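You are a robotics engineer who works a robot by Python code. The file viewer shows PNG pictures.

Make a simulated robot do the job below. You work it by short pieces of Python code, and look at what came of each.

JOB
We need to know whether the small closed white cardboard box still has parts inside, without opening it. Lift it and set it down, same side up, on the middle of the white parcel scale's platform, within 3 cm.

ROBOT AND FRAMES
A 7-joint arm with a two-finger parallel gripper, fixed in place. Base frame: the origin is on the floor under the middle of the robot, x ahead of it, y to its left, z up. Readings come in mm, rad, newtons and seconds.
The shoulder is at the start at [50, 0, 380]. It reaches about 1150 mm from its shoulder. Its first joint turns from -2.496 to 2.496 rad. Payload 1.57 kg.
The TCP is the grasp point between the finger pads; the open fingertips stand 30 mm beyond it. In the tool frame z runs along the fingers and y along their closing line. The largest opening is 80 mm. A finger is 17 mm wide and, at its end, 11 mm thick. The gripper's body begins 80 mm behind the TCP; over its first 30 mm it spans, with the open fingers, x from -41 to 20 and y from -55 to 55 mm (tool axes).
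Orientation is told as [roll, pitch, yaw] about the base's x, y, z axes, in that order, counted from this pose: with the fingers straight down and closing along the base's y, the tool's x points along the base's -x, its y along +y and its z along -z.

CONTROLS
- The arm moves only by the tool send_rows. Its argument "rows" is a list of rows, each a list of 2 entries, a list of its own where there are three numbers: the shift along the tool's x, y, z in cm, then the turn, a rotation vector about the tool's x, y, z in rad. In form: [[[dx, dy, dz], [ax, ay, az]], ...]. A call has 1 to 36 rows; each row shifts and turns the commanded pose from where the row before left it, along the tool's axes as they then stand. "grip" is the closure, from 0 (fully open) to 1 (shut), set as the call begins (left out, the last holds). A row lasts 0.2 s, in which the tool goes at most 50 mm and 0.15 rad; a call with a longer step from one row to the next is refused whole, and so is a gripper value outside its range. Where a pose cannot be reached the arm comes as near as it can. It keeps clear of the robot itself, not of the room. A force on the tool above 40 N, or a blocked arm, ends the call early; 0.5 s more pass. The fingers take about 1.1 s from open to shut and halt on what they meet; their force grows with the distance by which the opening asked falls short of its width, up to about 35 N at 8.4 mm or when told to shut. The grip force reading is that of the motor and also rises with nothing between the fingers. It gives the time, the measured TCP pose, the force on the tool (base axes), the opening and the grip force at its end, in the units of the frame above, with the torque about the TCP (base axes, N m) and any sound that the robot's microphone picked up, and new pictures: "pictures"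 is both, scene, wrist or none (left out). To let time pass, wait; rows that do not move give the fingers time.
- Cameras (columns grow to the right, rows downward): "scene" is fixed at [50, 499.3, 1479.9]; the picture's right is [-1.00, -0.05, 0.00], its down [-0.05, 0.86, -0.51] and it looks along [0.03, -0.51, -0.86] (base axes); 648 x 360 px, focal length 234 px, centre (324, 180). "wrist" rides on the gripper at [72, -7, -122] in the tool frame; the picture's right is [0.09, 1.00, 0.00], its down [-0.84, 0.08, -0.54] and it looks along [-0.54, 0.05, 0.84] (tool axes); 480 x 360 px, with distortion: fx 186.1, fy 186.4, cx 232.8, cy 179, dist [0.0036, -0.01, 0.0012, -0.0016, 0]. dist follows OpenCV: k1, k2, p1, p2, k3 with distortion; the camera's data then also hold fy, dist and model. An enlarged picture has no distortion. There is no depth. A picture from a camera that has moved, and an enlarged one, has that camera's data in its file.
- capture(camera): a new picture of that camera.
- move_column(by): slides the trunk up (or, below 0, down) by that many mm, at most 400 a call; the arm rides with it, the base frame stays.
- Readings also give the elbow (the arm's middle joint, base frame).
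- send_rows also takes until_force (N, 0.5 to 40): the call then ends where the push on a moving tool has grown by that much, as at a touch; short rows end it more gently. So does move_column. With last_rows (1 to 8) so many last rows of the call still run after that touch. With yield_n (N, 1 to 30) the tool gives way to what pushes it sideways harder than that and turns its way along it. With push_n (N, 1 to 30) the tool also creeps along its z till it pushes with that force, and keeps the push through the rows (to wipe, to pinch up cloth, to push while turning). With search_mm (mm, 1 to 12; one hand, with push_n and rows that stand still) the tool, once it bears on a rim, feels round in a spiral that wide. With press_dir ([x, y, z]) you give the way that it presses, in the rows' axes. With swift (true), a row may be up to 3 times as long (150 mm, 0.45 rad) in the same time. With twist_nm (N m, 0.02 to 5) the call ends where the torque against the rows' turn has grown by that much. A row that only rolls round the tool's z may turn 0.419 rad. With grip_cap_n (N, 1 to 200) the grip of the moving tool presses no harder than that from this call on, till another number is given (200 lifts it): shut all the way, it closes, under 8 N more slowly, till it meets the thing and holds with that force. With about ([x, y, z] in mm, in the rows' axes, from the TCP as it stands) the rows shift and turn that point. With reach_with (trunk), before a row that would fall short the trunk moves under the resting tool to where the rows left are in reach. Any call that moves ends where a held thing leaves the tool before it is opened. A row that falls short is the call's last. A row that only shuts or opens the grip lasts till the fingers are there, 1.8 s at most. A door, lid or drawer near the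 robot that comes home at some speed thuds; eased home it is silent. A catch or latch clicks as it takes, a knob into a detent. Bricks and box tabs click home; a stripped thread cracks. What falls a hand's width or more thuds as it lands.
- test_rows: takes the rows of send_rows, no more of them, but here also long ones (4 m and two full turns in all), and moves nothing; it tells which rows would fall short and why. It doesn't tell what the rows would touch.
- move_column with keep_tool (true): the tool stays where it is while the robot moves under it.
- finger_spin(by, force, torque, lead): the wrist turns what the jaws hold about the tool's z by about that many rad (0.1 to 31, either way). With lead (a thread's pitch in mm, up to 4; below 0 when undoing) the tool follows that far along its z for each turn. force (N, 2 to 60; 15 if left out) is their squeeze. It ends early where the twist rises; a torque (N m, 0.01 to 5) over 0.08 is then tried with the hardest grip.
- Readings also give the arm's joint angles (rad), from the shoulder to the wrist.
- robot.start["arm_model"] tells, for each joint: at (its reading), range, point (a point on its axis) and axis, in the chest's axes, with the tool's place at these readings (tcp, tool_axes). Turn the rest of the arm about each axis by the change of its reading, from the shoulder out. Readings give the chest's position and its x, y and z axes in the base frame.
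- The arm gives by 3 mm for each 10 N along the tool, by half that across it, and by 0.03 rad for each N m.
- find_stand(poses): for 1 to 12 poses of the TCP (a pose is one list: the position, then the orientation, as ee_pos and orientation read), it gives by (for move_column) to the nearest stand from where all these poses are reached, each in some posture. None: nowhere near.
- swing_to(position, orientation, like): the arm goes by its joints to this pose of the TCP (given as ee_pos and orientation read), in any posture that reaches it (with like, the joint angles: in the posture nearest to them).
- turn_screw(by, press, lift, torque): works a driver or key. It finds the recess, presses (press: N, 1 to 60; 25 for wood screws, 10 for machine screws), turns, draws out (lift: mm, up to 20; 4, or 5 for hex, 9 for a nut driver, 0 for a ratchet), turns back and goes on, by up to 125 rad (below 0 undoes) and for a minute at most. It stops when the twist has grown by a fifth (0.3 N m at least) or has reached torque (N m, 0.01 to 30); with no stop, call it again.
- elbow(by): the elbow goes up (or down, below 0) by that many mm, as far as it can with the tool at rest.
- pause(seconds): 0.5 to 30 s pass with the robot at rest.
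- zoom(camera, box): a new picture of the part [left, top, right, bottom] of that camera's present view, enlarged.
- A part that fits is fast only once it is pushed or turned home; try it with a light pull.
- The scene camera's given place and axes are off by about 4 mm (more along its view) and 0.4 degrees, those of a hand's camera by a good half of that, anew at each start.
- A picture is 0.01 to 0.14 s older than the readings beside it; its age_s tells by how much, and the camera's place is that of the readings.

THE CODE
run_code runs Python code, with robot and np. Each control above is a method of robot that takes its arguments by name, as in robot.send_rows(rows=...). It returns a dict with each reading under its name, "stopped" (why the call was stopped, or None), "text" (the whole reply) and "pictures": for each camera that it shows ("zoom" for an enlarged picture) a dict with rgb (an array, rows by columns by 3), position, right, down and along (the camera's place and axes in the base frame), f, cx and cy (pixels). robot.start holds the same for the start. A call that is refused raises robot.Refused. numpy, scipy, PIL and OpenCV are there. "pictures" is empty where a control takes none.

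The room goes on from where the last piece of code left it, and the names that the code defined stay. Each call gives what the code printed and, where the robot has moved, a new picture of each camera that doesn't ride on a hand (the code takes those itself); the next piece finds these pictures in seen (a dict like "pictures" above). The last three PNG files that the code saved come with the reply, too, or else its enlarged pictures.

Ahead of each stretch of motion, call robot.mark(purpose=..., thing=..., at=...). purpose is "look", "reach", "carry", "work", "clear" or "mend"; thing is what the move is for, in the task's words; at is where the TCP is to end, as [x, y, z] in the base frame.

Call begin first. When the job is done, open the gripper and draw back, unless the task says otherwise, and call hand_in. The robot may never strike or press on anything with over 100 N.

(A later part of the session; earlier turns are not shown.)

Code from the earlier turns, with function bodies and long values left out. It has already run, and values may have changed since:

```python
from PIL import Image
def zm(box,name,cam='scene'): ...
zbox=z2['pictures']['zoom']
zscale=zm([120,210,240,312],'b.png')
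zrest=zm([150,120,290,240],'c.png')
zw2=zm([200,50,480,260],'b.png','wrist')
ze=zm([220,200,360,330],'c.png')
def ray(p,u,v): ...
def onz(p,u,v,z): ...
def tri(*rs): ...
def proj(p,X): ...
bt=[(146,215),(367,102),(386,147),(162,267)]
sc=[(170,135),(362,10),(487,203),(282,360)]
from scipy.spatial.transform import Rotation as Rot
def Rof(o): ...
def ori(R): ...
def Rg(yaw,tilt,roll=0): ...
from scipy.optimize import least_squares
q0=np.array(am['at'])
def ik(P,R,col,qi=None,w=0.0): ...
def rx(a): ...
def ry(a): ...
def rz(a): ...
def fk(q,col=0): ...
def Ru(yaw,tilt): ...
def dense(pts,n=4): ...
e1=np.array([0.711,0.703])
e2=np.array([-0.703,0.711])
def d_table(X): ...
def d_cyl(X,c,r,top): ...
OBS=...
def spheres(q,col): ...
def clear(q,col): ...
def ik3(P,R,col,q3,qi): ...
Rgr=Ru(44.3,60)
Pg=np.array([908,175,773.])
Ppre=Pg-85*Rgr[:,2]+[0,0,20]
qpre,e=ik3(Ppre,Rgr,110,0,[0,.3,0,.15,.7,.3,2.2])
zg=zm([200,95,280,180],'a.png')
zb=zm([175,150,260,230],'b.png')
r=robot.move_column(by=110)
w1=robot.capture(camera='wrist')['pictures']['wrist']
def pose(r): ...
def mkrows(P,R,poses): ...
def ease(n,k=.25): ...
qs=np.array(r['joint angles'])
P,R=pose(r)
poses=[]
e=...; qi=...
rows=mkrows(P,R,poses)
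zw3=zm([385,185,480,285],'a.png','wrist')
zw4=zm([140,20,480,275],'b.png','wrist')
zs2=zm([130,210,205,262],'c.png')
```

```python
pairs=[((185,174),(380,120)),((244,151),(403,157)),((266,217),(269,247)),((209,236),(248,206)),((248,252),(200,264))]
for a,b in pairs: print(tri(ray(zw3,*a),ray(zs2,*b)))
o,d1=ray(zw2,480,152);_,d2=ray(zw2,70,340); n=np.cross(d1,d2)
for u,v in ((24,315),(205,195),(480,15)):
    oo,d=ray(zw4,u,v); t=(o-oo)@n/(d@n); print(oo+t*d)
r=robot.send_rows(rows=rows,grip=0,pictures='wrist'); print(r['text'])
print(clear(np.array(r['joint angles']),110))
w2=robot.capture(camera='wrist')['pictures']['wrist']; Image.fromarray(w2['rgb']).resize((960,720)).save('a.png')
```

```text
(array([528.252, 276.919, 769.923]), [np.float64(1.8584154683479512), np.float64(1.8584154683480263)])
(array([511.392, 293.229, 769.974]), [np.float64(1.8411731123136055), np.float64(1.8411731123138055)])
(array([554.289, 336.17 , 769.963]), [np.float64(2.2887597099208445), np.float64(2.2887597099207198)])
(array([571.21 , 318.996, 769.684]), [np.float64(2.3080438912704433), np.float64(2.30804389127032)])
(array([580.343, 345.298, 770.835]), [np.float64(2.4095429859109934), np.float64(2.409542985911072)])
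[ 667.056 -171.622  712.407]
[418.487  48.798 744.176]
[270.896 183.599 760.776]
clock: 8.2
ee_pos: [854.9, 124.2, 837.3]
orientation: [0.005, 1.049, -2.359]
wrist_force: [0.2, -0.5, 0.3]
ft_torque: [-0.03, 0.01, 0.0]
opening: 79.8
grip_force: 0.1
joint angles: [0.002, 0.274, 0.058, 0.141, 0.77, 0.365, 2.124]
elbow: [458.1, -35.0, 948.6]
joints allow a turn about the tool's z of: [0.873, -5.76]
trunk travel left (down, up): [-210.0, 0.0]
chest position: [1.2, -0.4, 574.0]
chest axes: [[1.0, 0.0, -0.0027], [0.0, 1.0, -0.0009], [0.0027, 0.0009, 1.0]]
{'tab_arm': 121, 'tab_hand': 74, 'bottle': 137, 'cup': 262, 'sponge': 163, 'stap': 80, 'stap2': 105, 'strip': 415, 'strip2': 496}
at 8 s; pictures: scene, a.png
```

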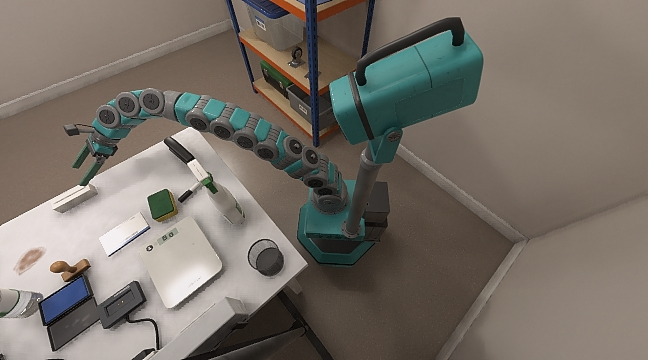

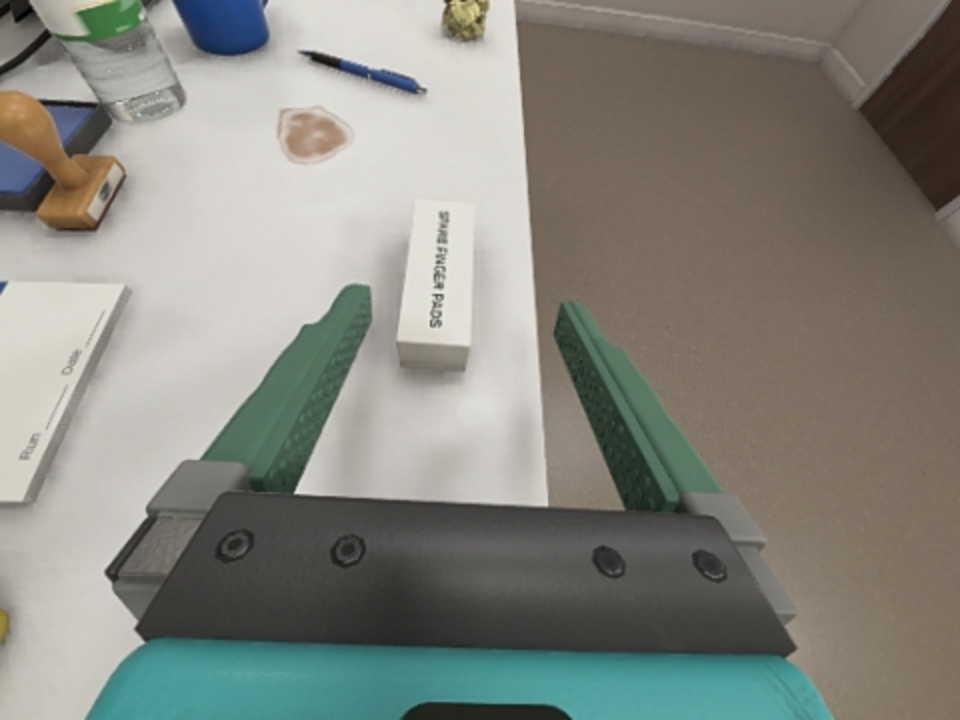

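```python
zw5=zm([165,90,275,195],'a.png','wrist')
zb2=zm([40,140,130,220],'b.png')
zb3=zm([48,178,102,216],'c.png')
```

```text
at 8 s; pictures: a.png, b.png, c.png
```

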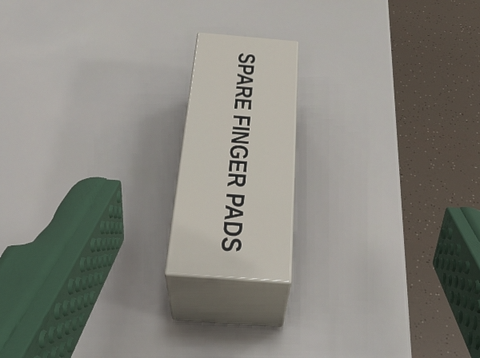

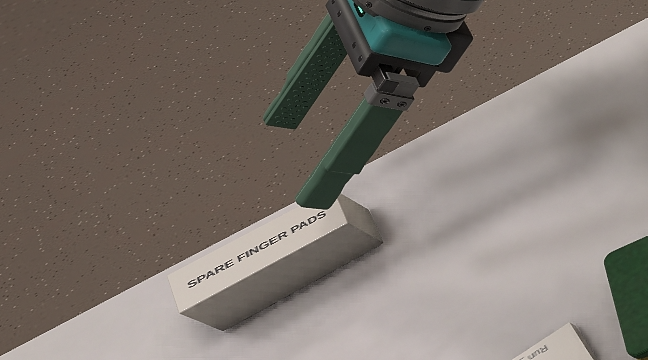

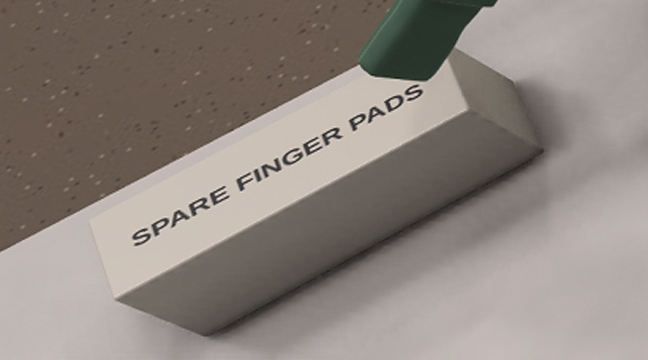

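```python
wt=[(299,41),(292,282),(166,274),(197,33)]
TT=[]
for a,b in zip(wt,bt):
    x,e=tri(ray(zw5,*a),ray(zbox,*b)); TT.append(x); print(x,np.round(e,1))
TT=np.array(TT); print('centre',TT.mean(0),[round(np.linalg.norm(TT[i]-TT[(i+1)%4]),1) for i in range(4)])
print(np.degrees(np.arctan2(*(TT[3]-TT[2])[1::-1])),np.degrees(np.arctan2(*(TT[0]-TT[1])[1::-1])))
print('bottom',tri(ray(zw5,173,319),ray(zb3,544,151)),tri(ray(zw5,283,326),ray(zb3,515,83)))
P,R=pose(r)
for y in(-40,40):
    for x in(-8.5,8.5): 
        X=P+R@[x,y,30]; print(x,y,X.round(1),proj(zw5,X).round(),proj(zb2,X).round(),proj(zb2,P+R@[x,y*51/40,30]).round())
for zt in (772,777,782):
    W=np.array([onz(zw5,*a,zt) for a in wt]); print(zt,W.mean(0),[round(np.linalg.norm(W[i]-W[(i+1)%4]),1) for i in range(4)],np.degrees(np.arctan2(*(W[3]-W[2]+W[0]-W[1])[1::-1])))
```

```text
[955.54  216.706 789.018] [2.5 2.5]
[879.044 140.308 788.566] [1.3 1.3]
[851.661 167.755 788.382] [1.6 1.6]
[928.089 245.221 788.   ] [2.7 2.7]
centre [903.583 192.498 788.491] [np.float64(108.1), np.float64(38.8), np.float64(108.8), np.float64(39.6)]
45.386424799294296 44.96345254520889
bottom (array([851.519, 167.905, 756.554]), [np.float64(1.6190253786243458), np.float64(1.6190253786242756)]) (array([879.068, 140.621, 755.864]), [np.float64(1.2814842153684358), np.float64(1.2814842153685244)])
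-8.5 -40 [842.4 167.9 814.9] [130. 237.] [332. 206.] [336. 216.]
8.5 -40 [848.4 173.9 829.6] [127. 177.] [301. 202.] [305. 212.]
-8.5 40 [898.5 111.  815.1] [428. 261.] [303. 136.] [299. 127.]
8.5 40 [904.5 116.9 829.8] [442. 203.] [272. 132.] [268. 122.]
772 [911.154 201.402 772.   ] [np.float64(116.9), np.float64(42.3), np.float64(116.4), np.float64(42.9)] 45.46633098083208
777 [908.2   198.174 777.   ] [np.float64(113.7), np.float64(41.2), np.float64(113.2), np.float64(41.8)] 45.46633098083208
782 [905.247 194.947 782.   ] [np.float64(110.6), np.float64(40.1), np.float64(110.1), np.float64(40.6)] 45.466330980832026
at 8 s; pictures: none, as the robot has not moved
```

```python
P2,R2=pose(r);P0,R0s=pose(robot.start)
R1=Rof([-0.004,0.001,-0.001])
def adj(p,x,Rt=None):
    p=dict(p)
    if Rt is None: dp,dr=x[0:3],x[3:6]
    else: dp,dr=Rt@x[6:9],Rt@x[9:12]
    M=Rot.from_rotvec(dr).as_matrix(); p['position']=p['position']+dp
    for k in('right','down','along'): p[k]=M@p[k]
    return p
def boxpts(b):
    cx,cy,h,hb,L,W,a=b;u=np.array([np.cos(a),np.sin(a),0]);v=np.array([-u[1],u[0],0]);c=np.array([cx,cy,h+hb])
    T=np.array([c+u*L/2-v*W/2,c-u*L/2-v*W/2,c-u*L/2+v*W/2,c+u*L/2+v*W/2]);return T,T-[0,0,hb]
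def res(x):
    o=[x[0:3]/3,x[3:6]/.005,x[6:9]/1.6,x[9:12]/.003]
    T,B=boxpts(x[12:19])
    def ob(p,X,uv,sg,Rt=None): o.append((proj(adj(p,x,Rt),X)-uv)/sg)
    for i in range(4): ob(zw5,T[i],wt[i],1.2,R2); ob(zbox,T[i],bt[i],1.2)
    ob(zw5,B[2],(173,319),1.5,R2);ob(zw5,B[1],(283,326),1.5,R2);ob(zb3,B[2],(544,151),2);ob(zb3,B[1],(515,83),2);ob(zb3,B[3],(207,336),2)
    for i,(a,b) in enumerate(pairs[:4]):
        X=np.r_[x[20+2*i:22+2*i],x[19]]; ob(zw3,X,a,2.5,R1); ob(zs2,X,b,1.5)
    for t,uv in (((-8.5,-41.4,30),(124,239)),((8.5,-41.4,30),(121,181)),((-8.5,41.4,30),(433,264)),((8.5,41.4,30),(447,208))): ob(zw5,P2+R2@t,uv,4,R2)
    for t,uv in (((8.5,41.4,30),(264,123)),((-8.5,41.4,30),(294,129)),((7.5,-51,30),(301,207)),((-7.5,-51,30),(327,210))): ob(zb2,P2+R2@t,uv,2)
    for t,uv in (((-7.5,51,30),(330,318)),((7.5,51,30),(348,317)),((-8.5,-41.4,30),(351,239)),((8.5,-41.4,30),(369,238))): ob(zg,P0+R0s@t,uv,2)
    h=x[14];A=onz(adj(zrest,x),245,15,h);Bc=onz(adj(ze,x),372,179,h);t=(Bc-A)/np.linalg.norm(Bc-A);nn=np.array([t[1],-t[0],0])
    o.append(np.array([(onz(adj(p,x,Rt),*uv,h)-A)@nn/3 for p,uv,Rt in ((zw2,(480,152),R0s),(zw2,(70,340),R0s),(zw4,(24,315),R1),(zw4,(205,195),R1),(zw4,(480,15),R1))]))
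    return np.concatenate(o)
x0=np.r_[np.zeros(12),905,193,752,32,110,40,.79,770,528,277,511,293,554,336,571,319]
fit=least_squares(res,x0,x_scale='jac');X=fit.x;sd=np.sqrt(np.diag(np.linalg.inv(fit.jac.T@fit.jac)))
print(X[:12]);print(X[12:20],sd[12:20]);print(fit.fun.round(1))
S=np.array([onz(adj(zscale,X),*q,X[19]) for q in sc]); print(S,S.mean(0))
```

```text
[ 2.83  -1.338 -4.312 -0.001  0.005  0.004  0.417  0.197  0.765 -0.003
 -0.002  0.001]
[905.825 194.442 748.916  33.035 109.508  39.946   0.787 769.489] [0.685 0.519 0.854 0.462 0.422 0.355 0.004 1.325]
[ 0.9 -0.4 -1.4 -0.3  0.9  0.8  0.3  0.1  0.5 -0.9 -0.7  0.4 -0.1  1.
 -0.6  1.2 -0.5  0.  -0.7 -1.  -0.2 -0.5  0.3 -0.   1.1  0.1 -0.1  0.2
  0.2 -0.3 -0.  -0.2  1.2  0.5 -0.3 -1.1  0.9  0.5  0.1 -0.  -0.  -0.1
 -0.  -0.1 -0.   0.  -0.2  0.   0.1  0.1  0.1  0.2  0.  -0.1 -0.4 -0.2
 -0.5 -0.9 -0.3 -0.4 -0.2 -0.9  0.4  0.1  0.8 -0.5 -0.7 -0.3  0.2 -0.3
 -1.2  0.4 -2.1  1.3 -0.8 -0.1 -1.1  0.9 -0.  -3.2 -0.4 -0.7 -0.4]
[[618.518 348.106 769.489]
 [496.69  227.076 769.489]
 [336.889 386.128 769.489]
 [458.401 504.557 769.489]] [477.625 366.467 769.489]
at 8 s; pictures: none, as the robot has not moved
```

```python
H=750
OBS['sponge']=([598,203],55,790)
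Cb=np.array([905.8,194.4]);yb=45.1;TILT=58
ub=np.array([np.cos(np.radians(yb)),np.sin(np.radians(yb))])
Pg=np.r_[Cb-12*ub,778];Rgr=Ru(yb,TILT)
from scipy.spatial.transform import Slerp
def line(P,R,P1,R1,n,k=.3):
    sl=Slerp([0,1],Rot.from_matrix([R,R1])); return [(P+(P1-P)*a,sl(min(a,1)).as_matrix()) for a in ease(n,k)]
P,R=pose(r);poses=line(P,R,Pg,Rgr,9)
qi=np.array(r['joint angles']);ok=True
for p,Rn in poses: qi,e=ik(p,Rn,110,qi,w=1)
c=clear(qi,110);print(qi,e,c)
rows=mkrows(P,R,poses);t=robot.test_rows(rows=rows)['text'];print(t)
if 'every row' in t and c['tab_arm']>30 and c['stap2']>15:
    robot.mark(purpose='reach',thing='small closed white cardboard box',at=[float(x) for x in Pg])
    r=robot.send_rows(rows=rows,pictures='wrist'); print(r['text'],Pg,ori(Rgr)); print(clear(np.array(r['joint angles']),110))
    zw6=zm([130,60,340,260],'a.png','wrist'); zb4=zm([40,150,130,220],'b.png')
```

```text
[-0.023  0.345  0.008  0.078  0.735  0.36   2.25 ] 8.590973933356185e-05 {'tab_arm': 59, 'tab_hand': 7, 'bottle': 108, 'cup': 255, 'sponge': 129, 'stap': 54, 'stap2': 34, 'strip': 395, 'strip2': 465}
every row is in reach
clock: 10.5
ee_pos: [898.3, 184.7, 781.1]
orientation: [0.011, 1.012, -2.352]
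wrist_force: [0.7, -1.1, 6.9]
ft_torque: [-0.33, -0.13, 0.04]
opening: 79.8
grip_force: 0.0
joint angles: [-0.024, 0.344, 0.009, 0.079, 0.726, 0.36, 2.253]
elbow: [503.9, 6.6, 888.1]
joints allow a turn about the tool's z of: [0.698, -5.585]
trunk travel left (down, up): [-210.0, 0.0]
chest position: [1.0, -0.4, 574.1]
chest axes: [[1.0, -0.0002, -0.0023], [0.0002, 1.0, -0.0009], [0.0023, 0.0009, 1.0]] [897.33 185.9  778.  ] [ 0.     1.012 -2.354]
{'tab_arm': 60, 'tab_hand': 7, 'bottle': 108, 'cup': 255, 'sponge': 129, 'stap': 56, 'stap2': 36, 'strip': 395, 'strip2': 465}
at 10 s; pictures: scene, a.png, b.png
```

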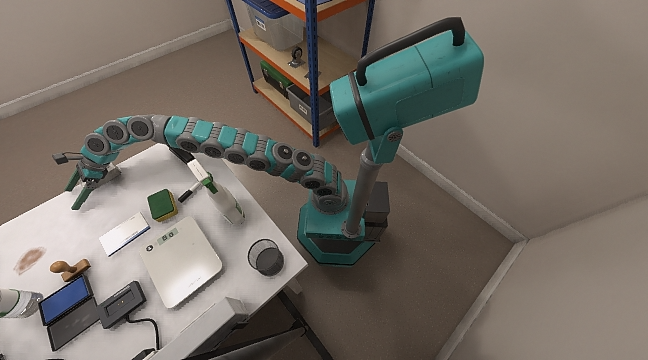

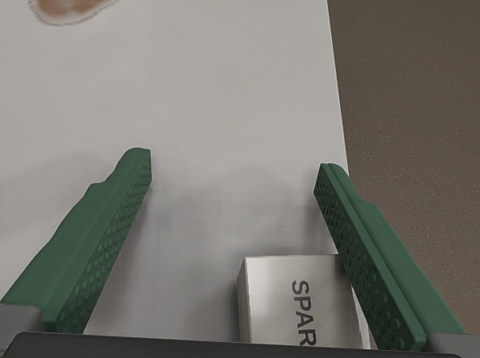

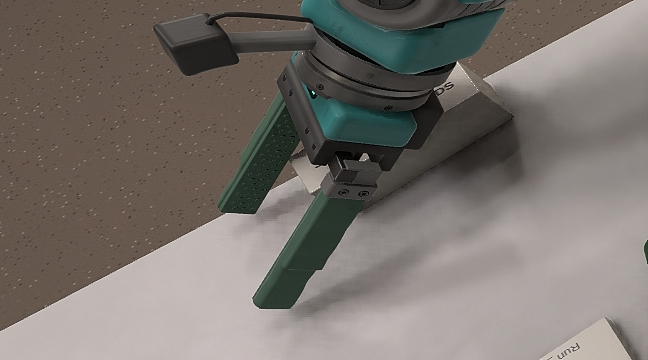

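```python
P3,R3=pose(r)
a=adj(zb4,X);b=adj(zw6,X,R3)
print('near top R,L',onz(a,458,61,782),onz(a,478,91,782),'near bottom L',onz(a,514,117,749),'far top R',onz(a,293,157,782),'far bottom L',onz(a,362,212,749))
print('wrist far top L,R',onz(b,245,257,782),onz(b,341,254,782),onz(b,251,342,782))
print('body low edge',P3+R3@[-41,0,-80])
zb5=zm([60,155,120,205],'a.png')
w=robot.capture(camera='wrist');print(w['text']);Image.fromarray(w['pictures']['wrist']['rgb']).resize((960,720)).save('b.png')
```

```text
near top R,L [843.13   55.866 782.   ] [816.286  79.491 782.   ] near bottom L [815.708  79.615 749.   ] far top R [911.56  138.336 782.   ] far bottom L [880.19  160.341 749.   ]
wrist far top L,R [885.909 163.2   782.   ] [916.165 138.512 782.   ] [866.141 139.13  782.   ]
body low edge [834.61  121.723 788.747]
taken
at 10 s; pictures: a.png, b.png
```

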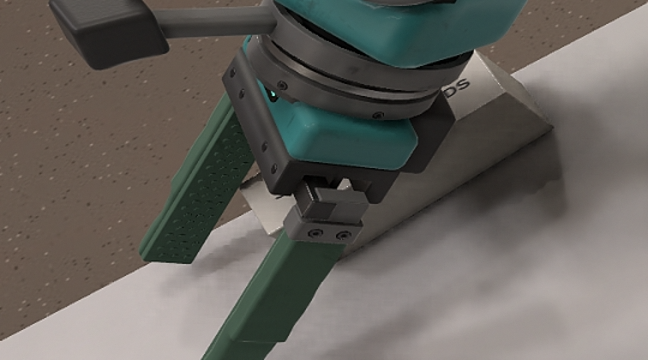

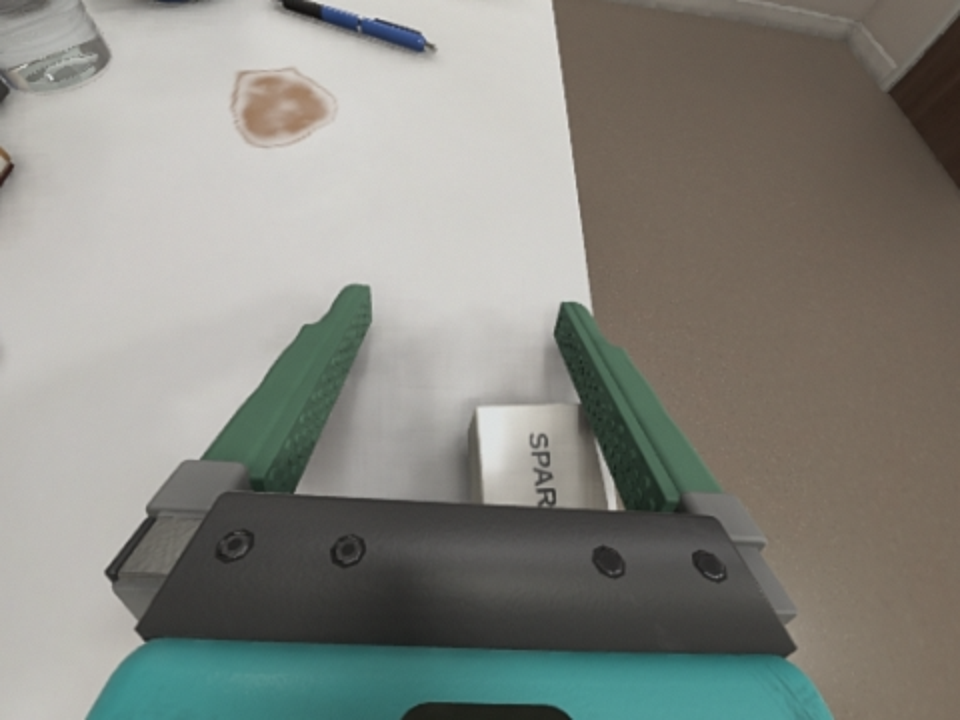

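```python
from scipy.interpolate import CubicSpline
Cb=np.array([865.5,109]);yb=50.5;ub=np.array([np.cos(np.radians(yb)),np.sin(np.radians(yb))])
for t in (45,48,50,52,55,58):
    q,e=ik3(np.r_[Cb-10*ub,779],Ru(yb,t),110,0.01,r['joint angles']);print(t,q,round(e,1),clear(q,110))
for t in (50,52,55):
  for yaw in (105,112,120):
    for q3 in (0,.2):
        q,e=ik3(np.array([476,368,799])-10*np.array([np.cos(np.radians(yaw)),np.sin(np.radians(yaw)),0]),Ru(yaw,t),110,q3,[0,.1,0,.3,1.2,.4,2.0]); print(t,yaw,q,round(e,1),clear(q,110))
```

```text
45 [ 0.092  0.411  0.01  -0.074  0.632  0.56   2.393] 0.8 {'tab_arm': 27, 'tab_hand': 4, 'bottle': 143, 'cup': 273, 'sponge': 156, 'stap': 46, 'stap2': 16, 'strip': 423, 'strip2': 502}
48 [0.098 0.359 0.01  0.021 0.67  0.49  2.255] 0.0 {'tab_arm': 69, 'tab_hand': 5, 'bottle': 145, 'cup': 273, 'sponge': 156, 'stap': 67, 'stap2': 51, 'strip': 425, 'strip2': 504}
50 [0.104 0.343 0.01  0.052 0.706 0.465 2.197] 0.0 {'tab_arm': 78, 'tab_hand': 5, 'bottle': 147, 'cup': 274, 'sponge': 155, 'stap': 61, 'stap2': 60, 'strip': 426, 'strip2': 506}
52 [0.111 0.331 0.01  0.076 0.747 0.444 2.142] 0.0 {'tab_arm': 74, 'tab_hand': 6, 'bottle': 149, 'cup': 275, 'sponge': 154, 'stap': 56, 'stap2': 65, 'strip': 427, 'strip2': 507}
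55 [0.121 0.318 0.01  0.107 0.814 0.417 2.062] 0.0 {'tab_arm': 67, 'tab_hand': 7, 'bottle': 152, 'cup': 276, 'sponge': 153, 'stap': 47, 'stap2': 68, 'strip': 430, 'strip2': 510}
58 [0.131 0.308 0.01  0.133 0.888 0.396 1.98 ] 0.0 {'tab_arm': 61, 'tab_hand': 8, 'bottle': 155, 'cup': 278, 'sponge': 152, 'stap': 38, 'stap2': 68, 'strip': 432, 'strip2': 513}
50 105 [-0.257  0.118  0.     0.336  0.876  0.498  1.472] 0.0 {'tab_arm': 98, 'tab_hand': 25, 'bottle': 25, 'cup': 152, 'sponge': 48, 'stap': 214, 'stap2': 154, 'strip': 116, 'strip2': 150}
50 105 [-0.525  0.114  0.2    0.324  0.499  0.465  1.605] 0.0 {'tab_arm': 98, 'tab_hand': 25, 'bottle': 31, 'cup': 152, 'sponge': 48, 'stap': 210, 'stap2': 152, 'strip': 116, 'strip2': 150}
50 112 [-0.253  0.144  0.     0.302  0.864  0.542  1.434] 0.0 {'tab_arm': 98, 'tab_hand': 25, 'bottle': 27, 'cup': 153, 'sponge': 47, 'stap': 208, 'stap2': 153, 'strip': 121, 'strip2': 153}
50 112 [-0.536  0.14   0.2    0.288  0.509  0.518  1.542] 0.0 {'tab_arm': 98, 'tab_hand': 25, 'bottle': 45, 'cup': 153, 'sponge': 47, 'stap': 204, 'stap2': 150, 'strip': 121, 'strip2': 153}
50 120 [-0.254  0.176  0.     0.26   0.855  0.593  1.4  ] 0.0 {'tab_arm': 98, 'tab_hand': 25, 'bottle': 27, 'cup': 155, 'sponge': 48, 'stap': 204, 'stap2': 155, 'strip': 127, 'strip2': 147}
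50 120 [-0.555  0.172  0.2    0.243  0.523  0.581  1.48 ] 0.0 {'tab_arm': 98, 'tab_hand': 25, 'bottle': 42, 'cup': 155, 'sponge': 48, 'stap': 201, 'stap2': 153, 'strip': 127, 'strip2': 147}
52 105 [-0.244  0.118  0.     0.342  0.911  0.497  1.44 ] 0.0 {'tab_arm': 94, 'tab_hand': 26, 'bottle': 30, 'cup': 152, 'sponge': 45, 'stap': 206, 'stap2': 146, 'strip': 116, 'strip2': 149}
52 105 [-0.506  0.114  0.2    0.331  0.538  0.462  1.572] 0.0 {'tab_arm': 94, 'tab_hand': 26, 'bottle': 31, 'cup': 152, 'sponge': 45, 'stap': 202, 'stap2': 144, 'strip': 116, 'strip2': 149}
52 112 [-0.24   0.144  0.     0.308  0.896  0.542  1.408] 0.0 {'tab_arm': 94, 'tab_hand': 26, 'bottle': 32, 'cup': 153, 'sponge': 43, 'stap': 199, 'stap2': 144, 'strip': 121, 'strip2': 153}
52 112 [-0.518  0.141  0.2    0.294  0.544  0.516  1.516] 0.0 {'tab_arm': 94, 'tab_hand': 26, 'bottle': 45, 'cup': 153, 'sponge': 43, 'stap': 195, 'stap2': 142, 'strip': 121, 'strip2': 153}
52 120 [-0.242  0.177  0.     0.265  0.885  0.593  1.38 ] 0.0 {'tab_arm': 94, 'tab_hand': 26, 'bottle': 31, 'cup': 155, 'sponge': 44, 'stap': 195, 'stap2': 147, 'strip': 127, 'strip2': 146}
52 120 [-0.539  0.174  0.2    0.249  0.555  0.579  1.461] 0.0 {'tab_arm': 94, 'tab_hand': 26, 'bottle': 46, 'cup': 155, 'sponge': 44, 'stap': 192, 'stap2': 144, 'strip': 127, 'strip2': 146}
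55 105 [-0.225  0.118  0.     0.352  0.964  0.497  1.392] 0.0 {'tab_arm': 87, 'tab_hand': 27, 'bottle': 32, 'cup': 152, 'sponge': 39, 'stap': 195, 'stap2': 134, 'strip': 115, 'strip2': 149}
55 105 [-0.478  0.115  0.2    0.341  0.595  0.458  1.521] 0.0 {'tab_arm': 87, 'tab_hand': 27, 'bottle': 32, 'cup': 152, 'sponge': 39, 'stap': 190, 'stap2': 132, 'strip': 115, 'strip2': 149}
55 112 [-0.222  0.145  0.     0.317  0.944  0.542  1.369] 0.0 {'tab_arm': 87, 'tab_hand': 27, 'bottle': 38, 'cup': 153, 'sponge': 38, 'stap': 187, 'stap2': 132, 'strip': 120, 'strip2': 152}
55 112 [-0.492  0.142  0.2    0.304  0.596  0.513  1.476] 0.0 {'tab_arm': 87, 'tab_hand': 27, 'bottle': 45, 'cup': 153, 'sponge': 38, 'stap': 182, 'stap2': 129, 'strip': 120, 'strip2': 152}
55 120 [-0.225  0.178  0.     0.273  0.928  0.594  1.351] 0.0 {'tab_arm': 87, 'tab_hand': 27, 'bottle': 37, 'cup': 155, 'sponge': 39, 'stap': 182, 'stap2': 134, 'strip': 126, 'strip2': 146}
55 120 [-0.515  0.176  0.2    0.257  0.603  0.577  1.432] 0.0 {'tab_arm': 87, 'tab_hand': 27, 'bottle': 53, 'cup': 155, 'sponge': 39, 'stap': 179, 'stap2': 131, 'strip': 126, 'strip2': 146}
at 10 s; pictures: none, as the robot has not moved
```

```python
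TILT=55
Rgr=Ru(yb,TILT);Pp=np.r_[Cb-28*ub,816]
P,R=pose(r)
def bez(c,a):
    c=np.array(c,float)
    while len(c)>1: c=c[:-1]*(1-a)+c[1:]*a
    return c[0]
sl=Slerp([0,1],Rot.from_matrix([R,Rgr]))
poses=[(bez([P,P+[0,0,32],P+[-5,-8,42],Pp],a),sl(min(1,a**2)).as_matrix()) for a in ease(10)]
for p,_ in poses: print(p.round(1))
rows=mkrows(P,R,poses);t=robot.test_rows(rows=rows)['text'];print(t)
if 'every row' in t:
    robot.mark(purpose='mend',thing='small closed white cardboard box',at=[float(x) for x in Pp])
    r=robot.send_rows(rows=rows,pictures='wrist'); print(r['text'],Pp,ori(Rgr)); print(clear(np.array(r['joint angles']),110))
    zw7=zm([140,80,320,260],'a.png','wrist'); zb6=zm([60,140,135,205],'b.png')
```

```text
[898.3 184.7 783.6]
[898.1 184.3 790.5]
[897.  182.4 800.2]
[894.5 177.8 807.8]
[890.1 169.5 813.2]
[883.3 156.7 816.6]
[873.7 138.1 818.1]
[860.8 113.  817.7]
[851.2  94.3 816.5]
[847.7  87.4 816. ]
every row is in reach
clock: 12.9
ee_pos: [847.4, 90.3, 813.8]
orientation: [-0.019, 0.961, -2.273]
wrist_force: [0.4, 0.2, 0.3]
ft_torque: [0.0, 0.01, -0.02]
opening: 79.8
grip_force: 0.1
joint angles: [0.017, 0.311, 0.089, 0.084, 0.724, 0.456, 2.11]
elbow: [475.7, -64.9, 924.6]
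joints allow a turn about the tool's z of: [0.873, -5.585]
trunk travel left (down, up): [-210.0, 0.0]
chest position: [1.4, -0.5, 574.0]
chest axes: [[1.0, 0.0, -0.0029], [0.0, 1.0, -0.0007], [0.0029, 0.0007, 1.0]] [847.69   87.395 816.   ] [ 0.    0.96 -2.26]
{'tab_arm': 104, 'tab_hand': 43, 'bottle': 147, 'cup': 264, 'sponge': 162, 'stap': 61, 'stap2': 91, 'strip': 417, 'strip2': 503}
at 13 s; pictures: scene, a.png, b.png
```

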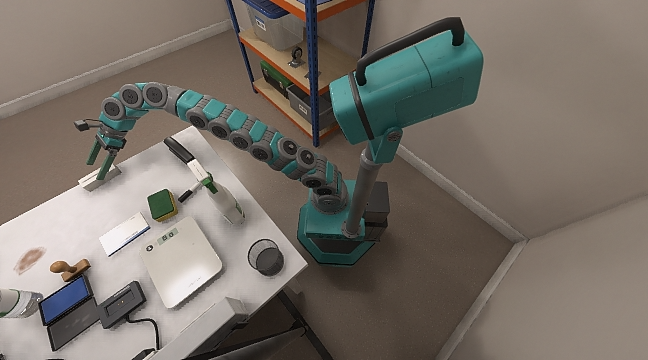

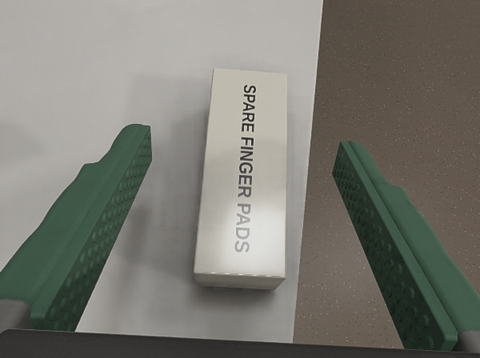

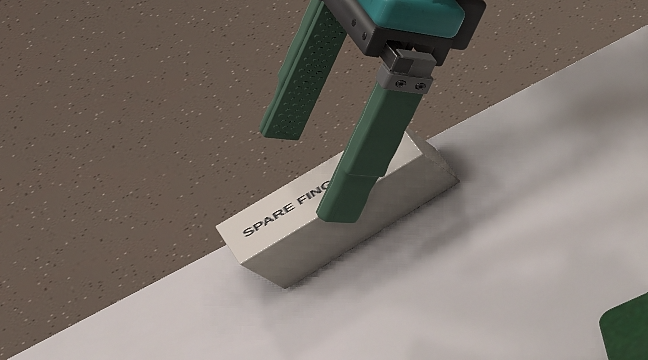

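```python
P,R=pose(r);b=adj(zw7,X,R);a=adj(zb6,X)
w7=[(287,73),(286,278),(194,272),(213,68)]
W=np.array([onz(b,*q,782) for q in w7]);yb=np.degrees(np.arctan2(*(W[3]-W[2]+W[0]-W[1])[1::-1]))
print(W.mean(0),[round(np.linalg.norm(W[i]-W[(i+1)%4]),1) for i in range(4)],yb)
print(tri(ray(b,*w7[0]),ray(a,216,227)),tri(ray(b,*w7[3]),ray(a,240,264)),tri(ray(b,*w7[2]),ray(a,423,154)))
Cb=W.mean(0)[:2];ub=np.array([np.cos(np.radians(yb)),np.sin(np.radians(yb))])
Pg=np.r_[Cb-10*ub,779];Rgr=Ru(yb,TILT)
rows=mkrows(P,R,line(P,R,Pg,Rgr,6));t=robot.test_rows(rows=rows)['text'];print(t)
if 'every row' in t and np.linalg.norm(Cb-[865.5,109])<8:
    robot.mark(purpose='reach',thing='small closed white cardboard box',at=[float(x) for x in Pg])
    r=robot.send_rows(rows=rows,until_force=4,pictures='wrist'); print(r['text'],Pg,ori(Rgr)); print(clear(np.array(r['joint angles']),110))
    zw8=zm([130,70,330,260],'a.png','wrist'); zb7=zm([60,140,135,205],'b.png')
```

```text
[866.319 110.372 782.   ] [np.float64(112.2), np.float64(40.0), np.float64(111.1), np.float64(40.7)] 50.88762953851748
(array([916.107, 140.245, 781.81 ]), [np.float64(1.3861396105953212), np.float64(1.3861396105954076)]) (array([884.368, 165.043, 782.612]), [np.float64(0.8803042070452365), np.float64(0.8803042070451907)]) (array([815.544,  79.695, 781.322]), [np.float64(0.3038978987111412), np.float64(0.3038978987114395)])
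every row is in reach
clock: 15.1
ee_pos: [860.5, 101.1, 778.9]
orientation: [0.006, 0.961, -2.256]
wrist_force: [0.2, -0.2, 0.3]
ft_torque: [0.0, -0.01, -0.02]
opening: 79.8
grip_force: 0.0
joint angles: [0.002, 0.318, 0.086, 0.103, 0.733, 0.426, 2.049]
elbow: [483.8, -56.0, 909.2]
joints allow a turn about the tool's z of: [0.873, -5.585]
trunk travel left (down, up): [-210.0, 0.0]
chest position: [1.4, -0.5, 574.0]
chest axes: [[1.0, 0.0, -0.003], [0.0, 1.0, -0.0008], [0.003, 0.0008, 1.0]] [860.01  102.613 779.   ] [ 0.     0.96  -2.253]
{'tab_arm': 68, 'tab_hand': 7, 'bottle': 142, 'cup': 262, 'sponge': 153, 'stap': 47, 'stap2': 67, 'strip': 413, 'strip2': 498}
at 15 s; pictures: scene, a.png, b.png
```

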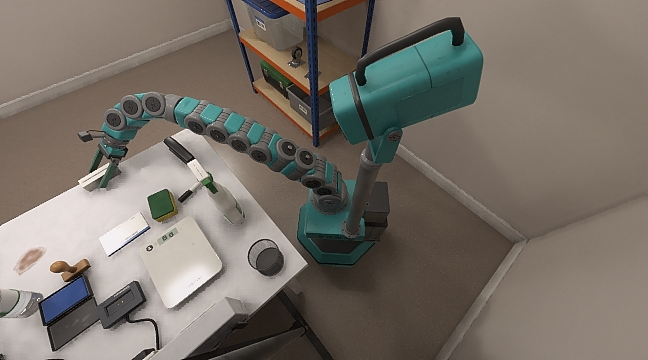

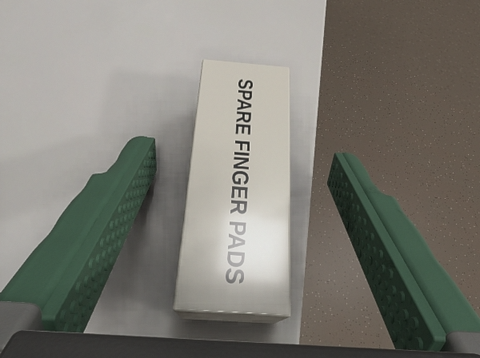

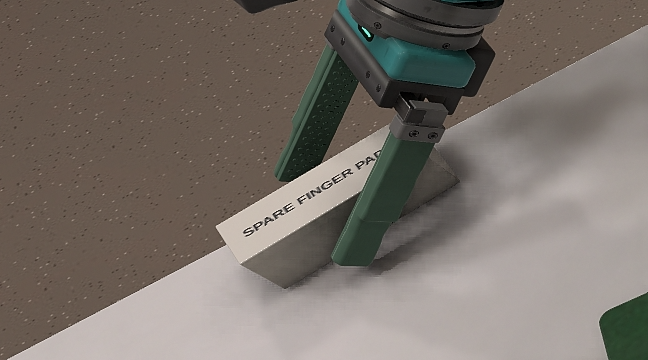

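```python
r=robot.send_rows(rows=[[[0,0,0],[0,0,0]]],grip=1,grip_cap_n=14,pictures='wrist'); print(r['text'])
zw9=zm([130,70,330,260],'a.png','wrist'); zsc2=zm([120,210,240,312],'b.png')
```

```text
clock: 17.9
ee_pos: [860.7, 100.6, 778.8]
orientation: [0.003, 0.962, -2.249]
wrist_force: [-0.1, -0.2, 0.1]
mean force: [0.01, -0.03, 0.06]
ft_torque: [0.0, 0.03, 0.0]
opening: 39.1
grip_force: 11.2
joint angles: [0.002, 0.321, 0.089, 0.098, 0.737, 0.431, 2.049]
elbow: [486.9, -57.7, 907.5]
joints allow a turn about the tool's z of: [0.873, -5.585]
trunk travel left (down, up): [-210.0, 0.0]
chest position: [1.4, -0.5, 574.0]
chest axes: [[1.0, 0.0, -0.0029], [0.0, 1.0, -0.0007], [0.0029, 0.0007, 1.0]]
at 18 s; pictures: scene, a.png, b.png
```

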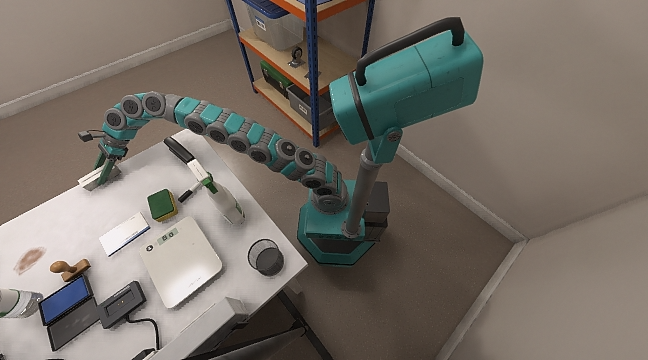

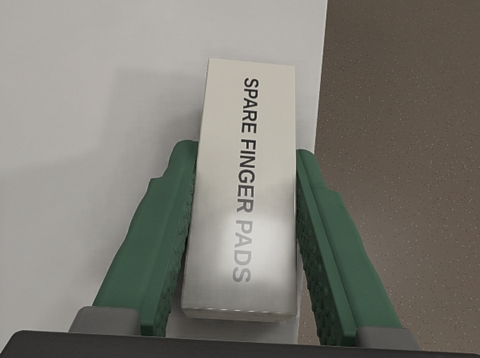

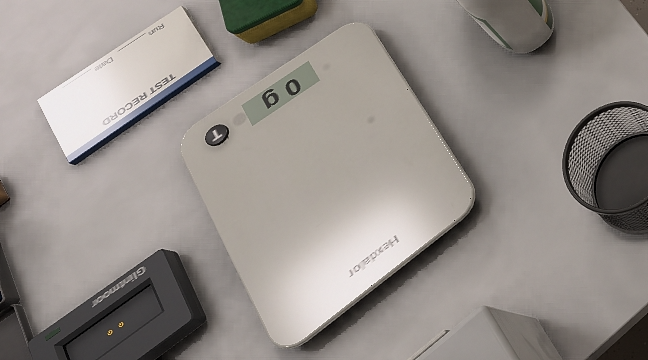

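```python
Pgrip,Rgrip=pose(r)
b=adj(zw9,X,Rgrip);W=np.array([onz(b,*q,782) for q in ((295,66),(296,314),(181,307),(209,58))]);cbox=Rgrip.T@(W.mean(0)-[0,0,33]-Pgrip);print(W.mean(0),cbox)
a=adj(zb,X)
print('base',[onz(a,*q,755).round() for q in ((400,338),(448,300),(340,290),(420,235))])
for h in (940,960,980,1000,1020): print(h,'collar',onz(a,268,128,h).round(),'head',onz(a,207,52,h).round(),onz(a,265,128,h).round(),onz(a,278,150,h).round())
YP=117
Rpl=Rot.from_euler('z',np.radians(YP-yb)).as_matrix()@Rgrip
Cs=np.array([476,368,769.5]);Ppl=Cs-Rpl@cbox;Pab=Ppl+[0,0,22];print(Ppl)
P,R=pose(r)
ctrl=[P,P+[-8,0,130],[700,230,870],Pab+[25,-15,80],Pab]
aa=np.linspace(0,1,400);pp=np.array([bez(ctrl,x) for x in aa]);ss=np.r_[0,np.cumsum(np.linalg.norm(np.diff(pp,axis=0),axis=1))];ss/=ss[-1]
sl=Slerp([0,1],Rot.from_matrix([R,Rpl]))
poses=[];qi=np.array(r['joint angles'])
for s_ in ease(26):
    u=np.clip((s_-.05)/.85,0,1);u=u*u*(3-2*u)
    p=bez(ctrl,np.interp(s_,ss,aa));Rn=sl(u).as_matrix();poses.append((p,Rn))
    qi,e=ik(p,Rn,110,qi,w=1);c=clear(qi,110);print(p.round(),qi.round(2),round(e,1),c['bottle'],c['sponge'],c['stap2'],c['tab_arm'])
rows=mkrows(P,R,poses);print(np.linalg.norm(np.array(rows),axis=2).max(0),robot.test_rows(rows=rows)['text'])
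```

```text
[867.272 110.449 782.   ] [-17.702  -1.142  26.712]
base [array([352., 255., 755.]), array([324., 224., 755.]), array([405., 221., 755.]), array([357., 174., 755.])]
940 collar [386. 194. 940.] head [441. 142. 940.] [388. 194. 940.] [375. 208. 940.]
960 collar [374. 205. 960.] head [427. 155. 960.] [375. 205. 960.] [363. 219. 960.]
980 collar [361. 216. 980.] head [412. 168. 980.] [363. 216. 980.] [351. 230. 980.]
1000 collar [ 349.  228. 1000.] head [ 398.  182. 1000.] [ 350.  228. 1000.] [ 339.  240. 1000.]
1020 collar [ 336.  239. 1020.] head [ 383.  195. 1020.] [ 338.  239. 1020.] [ 327.  251. 1020.]
[482.344 358.003 799.3  ]
[861. 101. 781.] [0.   0.32 0.09 0.09 0.74 0.43 2.06] 0.0 141 156 65 69
[860. 101. 787.] [0.   0.33 0.09 0.09 0.73 0.44 2.07] 0.0 141 156 67 75
[858. 102. 797.] [0.   0.33 0.08 0.08 0.73 0.45 2.1 ] 0.0 141 158 70 85
[854. 104. 811.] [0.01 0.32 0.08 0.07 0.72 0.45 2.13] 0.0 141 158 77 96
[846. 110. 826.] [0.   0.32 0.08 0.06 0.72 0.46 2.15] 0.0 140 157 86 99
[833. 120. 842.] [0.   0.31 0.08 0.07 0.73 0.47 2.15] 0.0 139 150 99 107
[814. 134. 854.] [-0.01  0.3   0.08  0.08  0.74  0.48  2.13] 0.0 139 134 113 117
[794. 149. 863.] [-0.02  0.28  0.08  0.09  0.76  0.49  2.09] 0.0 138 117 114 124
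[773. 164. 869.] [-0.03  0.28  0.08  0.09  0.78  0.51  2.05] 0.0 136 100 113 129
[752. 179. 873.] [-0.05  0.27  0.08  0.09  0.8   0.53  2.01] 0.0 134 85 113 131
[730. 195. 876.] [-0.06  0.27  0.09  0.09  0.82  0.56  1.96] 0.0 132 74 114 130
[709. 210. 878.] [-0.08  0.27  0.09  0.09  0.85  0.58  1.92] 0.0 128 68 116 127
[687. 226. 879.] [-0.09  0.27  0.09  0.08  0.88  0.61  1.89] 0.0 123 67 119 123
[665. 241. 879.] [-0.11  0.28  0.09  0.08  0.9   0.63  1.85] 0.0 118 67 123 119
[643. 256. 879.] [-0.13  0.28  0.09  0.08  0.93  0.65  1.82] 0.0 111 67 128 116
[621. 271. 877.] [-0.14  0.27  0.08  0.08  0.94  0.67  1.78] 0.0 105 69 134 116
[598. 285. 876.] [-0.16  0.27  0.07  0.09  0.95  0.68  1.74] 0.0 97 75 139 119
[576. 300. 873.] [-0.17  0.26  0.06  0.11  0.96  0.68  1.69] 0.0 90 86 147 125
[554. 314. 868.] [-0.18  0.24  0.05  0.14  0.95  0.67  1.63] 0.0 81 95 157 134
[532. 328. 862.] [-0.19  0.22  0.03  0.17  0.95  0.66  1.58] 0.0 70 89 161 146
[514. 339. 855.] [-0.19  0.2   0.02  0.2   0.95  0.64  1.53] 0.0 61 82 161 143
[500. 347. 846.] [-0.2   0.19  0.01  0.23  0.94  0.62  1.49] 0.0 52 75 159 134
[491. 353. 837.] [-0.21  0.18  0.01  0.25  0.94  0.61  1.46] 0.0 46 68 156 125
[485. 356. 829.] [-0.22  0.17  0.    0.26  0.94  0.6   1.43] 0.0 43 62 152 117
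[483. 358. 823.] [-0.22  0.17  0.    0.27  0.94  0.59  1.42] 0.0 41 58 149 111
[482. 358. 821.] [-0.22  0.17  0.    0.27  0.94  0.59  1.41] 0.0 40 56 148 109
[2.668 0.104] every row is in reach
at 18 s; pictures: scene
```

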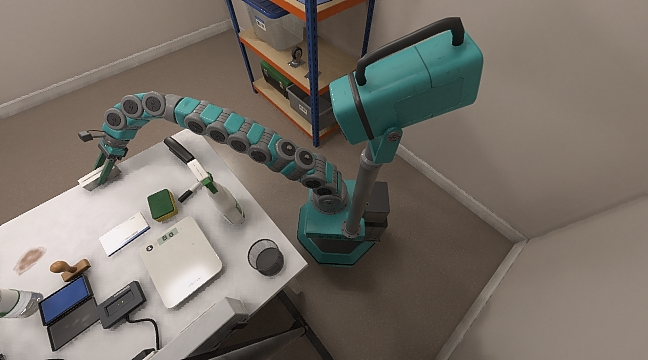

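```python
poses=[];qi=np.array(r['joint angles']);mx=0;mb=999
for s_ in ease(26):
    u=np.clip((s_-.05)/.95,0,1)**1.25
    p=bez(ctrl,np.interp(s_,ss,aa));Rn=sl(u).as_matrix();poses.append((p,Rn))
    qi,e=ik(p,Rn,110,qi,w=1);c=clear(qi,110);mx=max(mx,qi[5]);mb=min(mb,c['bottle'],c['sponge'],c['stap2'],c['tab_arm'])
rows=mkrows(P,R,poses);t=robot.test_rows(rows=rows)['text'];print(mx,mb,t)
if 'every row' in t and mb>30:
    robot.mark(purpose='carry',thing='small closed white cardboard box',at=[float(x) for x in Ppl])
    r=robot.send_rows(rows=rows,pictures='wrist'); print(r['text'],Pab,ori(Rpl)); print(clear(np.array(r['joint angles']),110))
    zw10=zm([130,70,330,260],'c.png','wrist');zw11=zm([40,10,440,310],'a.png','wrist'); zsc3=zm([100,130,300,320],'b.png')
```

```text
0.5860032644849145 43 every row is in reach
clock: 23.5
ee_pos: [483.0, 359.9, 820.9]
orientation: [0.001, 0.967, -1.1]
wrist_force: [0.1, -0.1, -0.2]
ft_torque: [0.01, 0.01, 0.0]
opening: 39.1
grip_force: 11.7
joint angles: [-0.215, 0.166, 0.0, 0.271, 0.949, 0.592, 1.415]
elbow: [362.3, 68.2, 1011.5]
joints allow a turn about the tool's z of: [1.571, -4.538]
trunk travel left (down, up): [-210.0, 0.0]
chest position: [1.5, 0.7, 573.6]
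chest axes: [[1.0, 0.0, -0.0018], [0.0, 1.0, -0.0018], [0.0018, 0.0018, 1.0]] [482.344 358.003 821.3  ] [ 0.003  0.962 -1.095]
{'tab_arm': 111, 'tab_hand': 52, 'bottle': 40, 'cup': 154, 'sponge': 58, 'stap': 196, 'stap2': 149, 'strip': 125, 'strip2': 149}
at 24 s; pictures: scene, c.png, a.png, b.png
```

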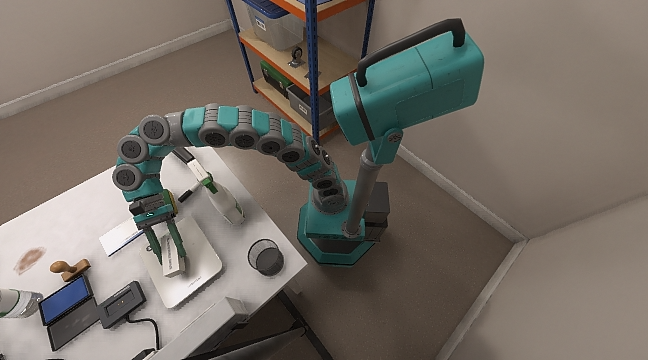

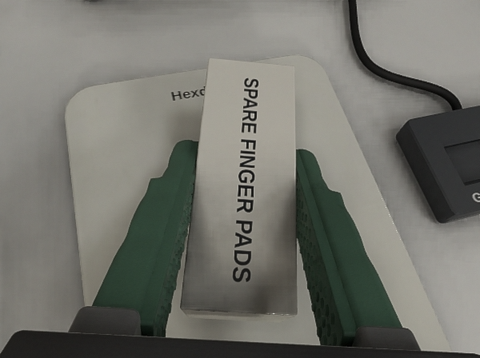

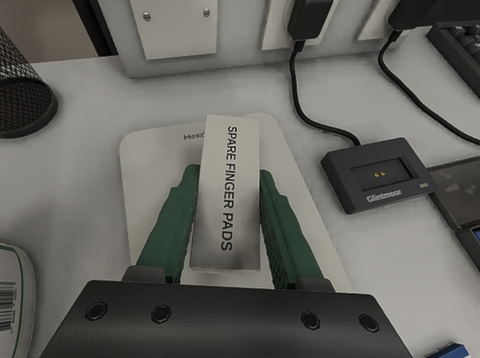

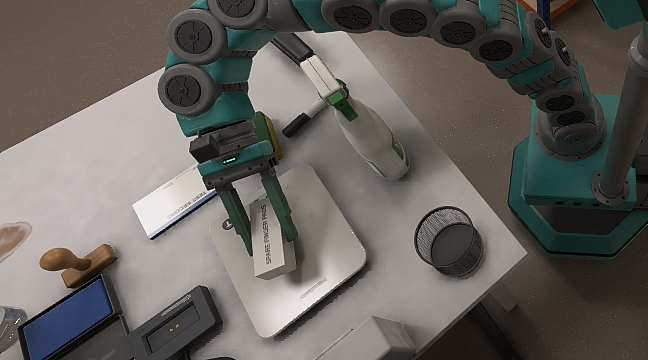

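```python
P,R=pose(r);b=adj(zw10,X,R)
Sc=S.mean(0)
es=[(onz(b,*q,769.5)-Sc)[:2] for q in ((66,130),(84,300),(338,100),(445,335),(105,85),(280,57))]
print([(round(e@e1,1),round(e@e2,1)) for e in es],'box bottom centre',P+R@cbox,'scale',Sc)
off=np.mean([e@e1 for e in es[:4]]);off2=np.mean([e@e2 for e in es[4:]])-112.5;print(off,off2)
if abs(off)<8 and abs(off2)<8:
    rows=mkrows(P,R,line(P,R,np.r_[Ppl[:2],794],R,8,.2))
    r=robot.send_rows(rows=rows,until_force=2,pictures='wrist'); print(r['text'])
    zw12=zm([130,70,330,260],'a.png','wrist'); zsc4=zm([120,195,240,312],'b.png')
```

```text
[(np.float64(-82.6), np.float64(76.3)), (np.float64(-81.9), np.float64(-24.3)), (np.float64(86.8), np.float64(64.4)), (np.float64(88.8), np.float64(-86.0)), (np.float64(-57.0), np.float64(105.2)), (np.float64(59.7), np.float64(106.8))] box bottom centre [476.591 370.035 791.161] scale [477.625 366.467 769.489]
2.7853049064025512 -6.506381052746747
clock: 25.7
ee_pos: [483.6, 356.9, 796.8]
orientation: [0.003, 0.966, -1.098]
wrist_force: [1.8, 0.9, 0.7]
ft_torque: [-0.07, -0.05, 0.05]
opening: 39.1
grip_force: 11.6
joint angles: [-0.216, 0.166, 0.002, 0.291, 0.934, 0.576, 1.349]
elbow: [361.1, 69.5, 1002.5]
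joints allow a turn about the tool's z of: [1.571, -4.538]
trunk travel left (down, up): [-209.0, 1.0]
chest position: [1.4, 0.7, 573.6]
chest axes: [[1.0, 0.0, -0.0018], [0.0, 1.0, -0.0018], [0.0018, 0.0018, 1.0]]
stopped in row 8: the force on the tool changed by as much as was asked; the commanded pose now lies on the row's line, as far along as the tool got
at 26 s; pictures: scene, a.png, b.png
```

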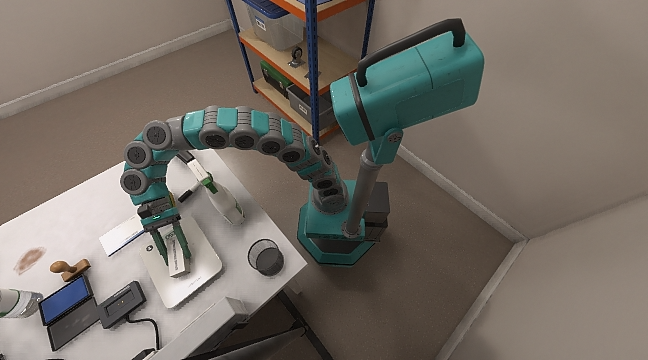

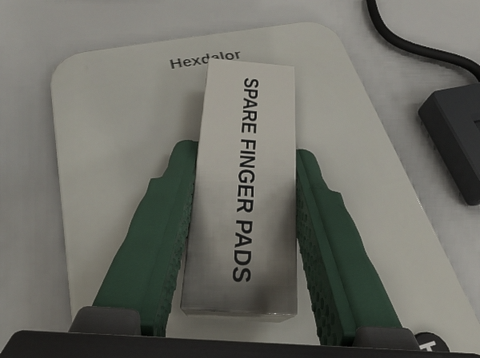

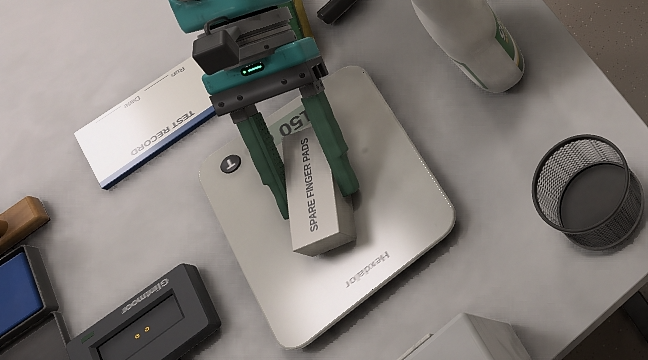

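```python
P,R=pose(r);up=np.array([np.cos(np.radians(YP)),np.sin(np.radians(YP)),0])
Pe=P-85*up+[0,0,100]
Re=Ru(YP-6,TILT+3)
sl=Slerp([0,1],Rot.from_matrix([R,Re]))
poses=[(P+(Pe-P)*a+np.array([22,8,0])*a**3,sl(min(1,a*a)).as_matrix()) for a in ease(9)]
qi=np.array(r['joint angles']);mb=999
for p,Rn in poses:
    qi,e=ik(p,Rn,110,qi,w=1);c=clear(qi,110);mb=min(mb,c['bottle'])
rows=mkrows(P,R,poses);t=robot.test_rows(rows=rows)['text'];print(mb,qi,t)
if 'every row' in t and mb>25:
    robot.mark(purpose='clear',thing='small closed white cardboard box',at=[float(x) for x in poses[-1][0]])
    r=robot.send_rows(rows=[[[0,0,0],[0,0,0]]],grip=0); print(r['opening'],r['wrist_force'])
    if r['opening']>70:
        r=robot.send_rows(rows=rows,pictures='wrist'); print(r['text'])
    zw13=zm([110,60,350,260],'a.png','wrist'); zsc5=zm([120,210,240,312],'b.png'); zall=zm([0,110,330,360],'c.png')
```

```text
43 [-0.152  0.209  0.069  0.166  0.957  0.662  1.642] every row is in reach
79.5 [0.6, -0.7, -0.2]
clock: 29.2
ee_pos: [542.4, 289.6, 895.7]
orientation: [-0.002, 1.011, -1.206]
wrist_force: [-0.8, -0.1, 0.0]
ft_torque: [0.0, -0.01, 0.0]
opening: 79.5
grip_force: 0.0
joint angles: [-0.157, 0.206, 0.072, 0.168, 0.951, 0.663, 1.644]
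elbow: [391.1, 9.7, 1008.3]
joints allow a turn about the tool's z of: [1.222, -4.712]
trunk travel left (down, up): [-209.0, 1.0]
chest position: [1.6, 0.5, 573.6]
chest axes: [[1.0, 0.0, -0.0021], [0.0, 1.0, -0.0014], [0.0021, 0.0014, 1.0]]
at 29 s; pictures: scene, a.png, b.png, c.png
```

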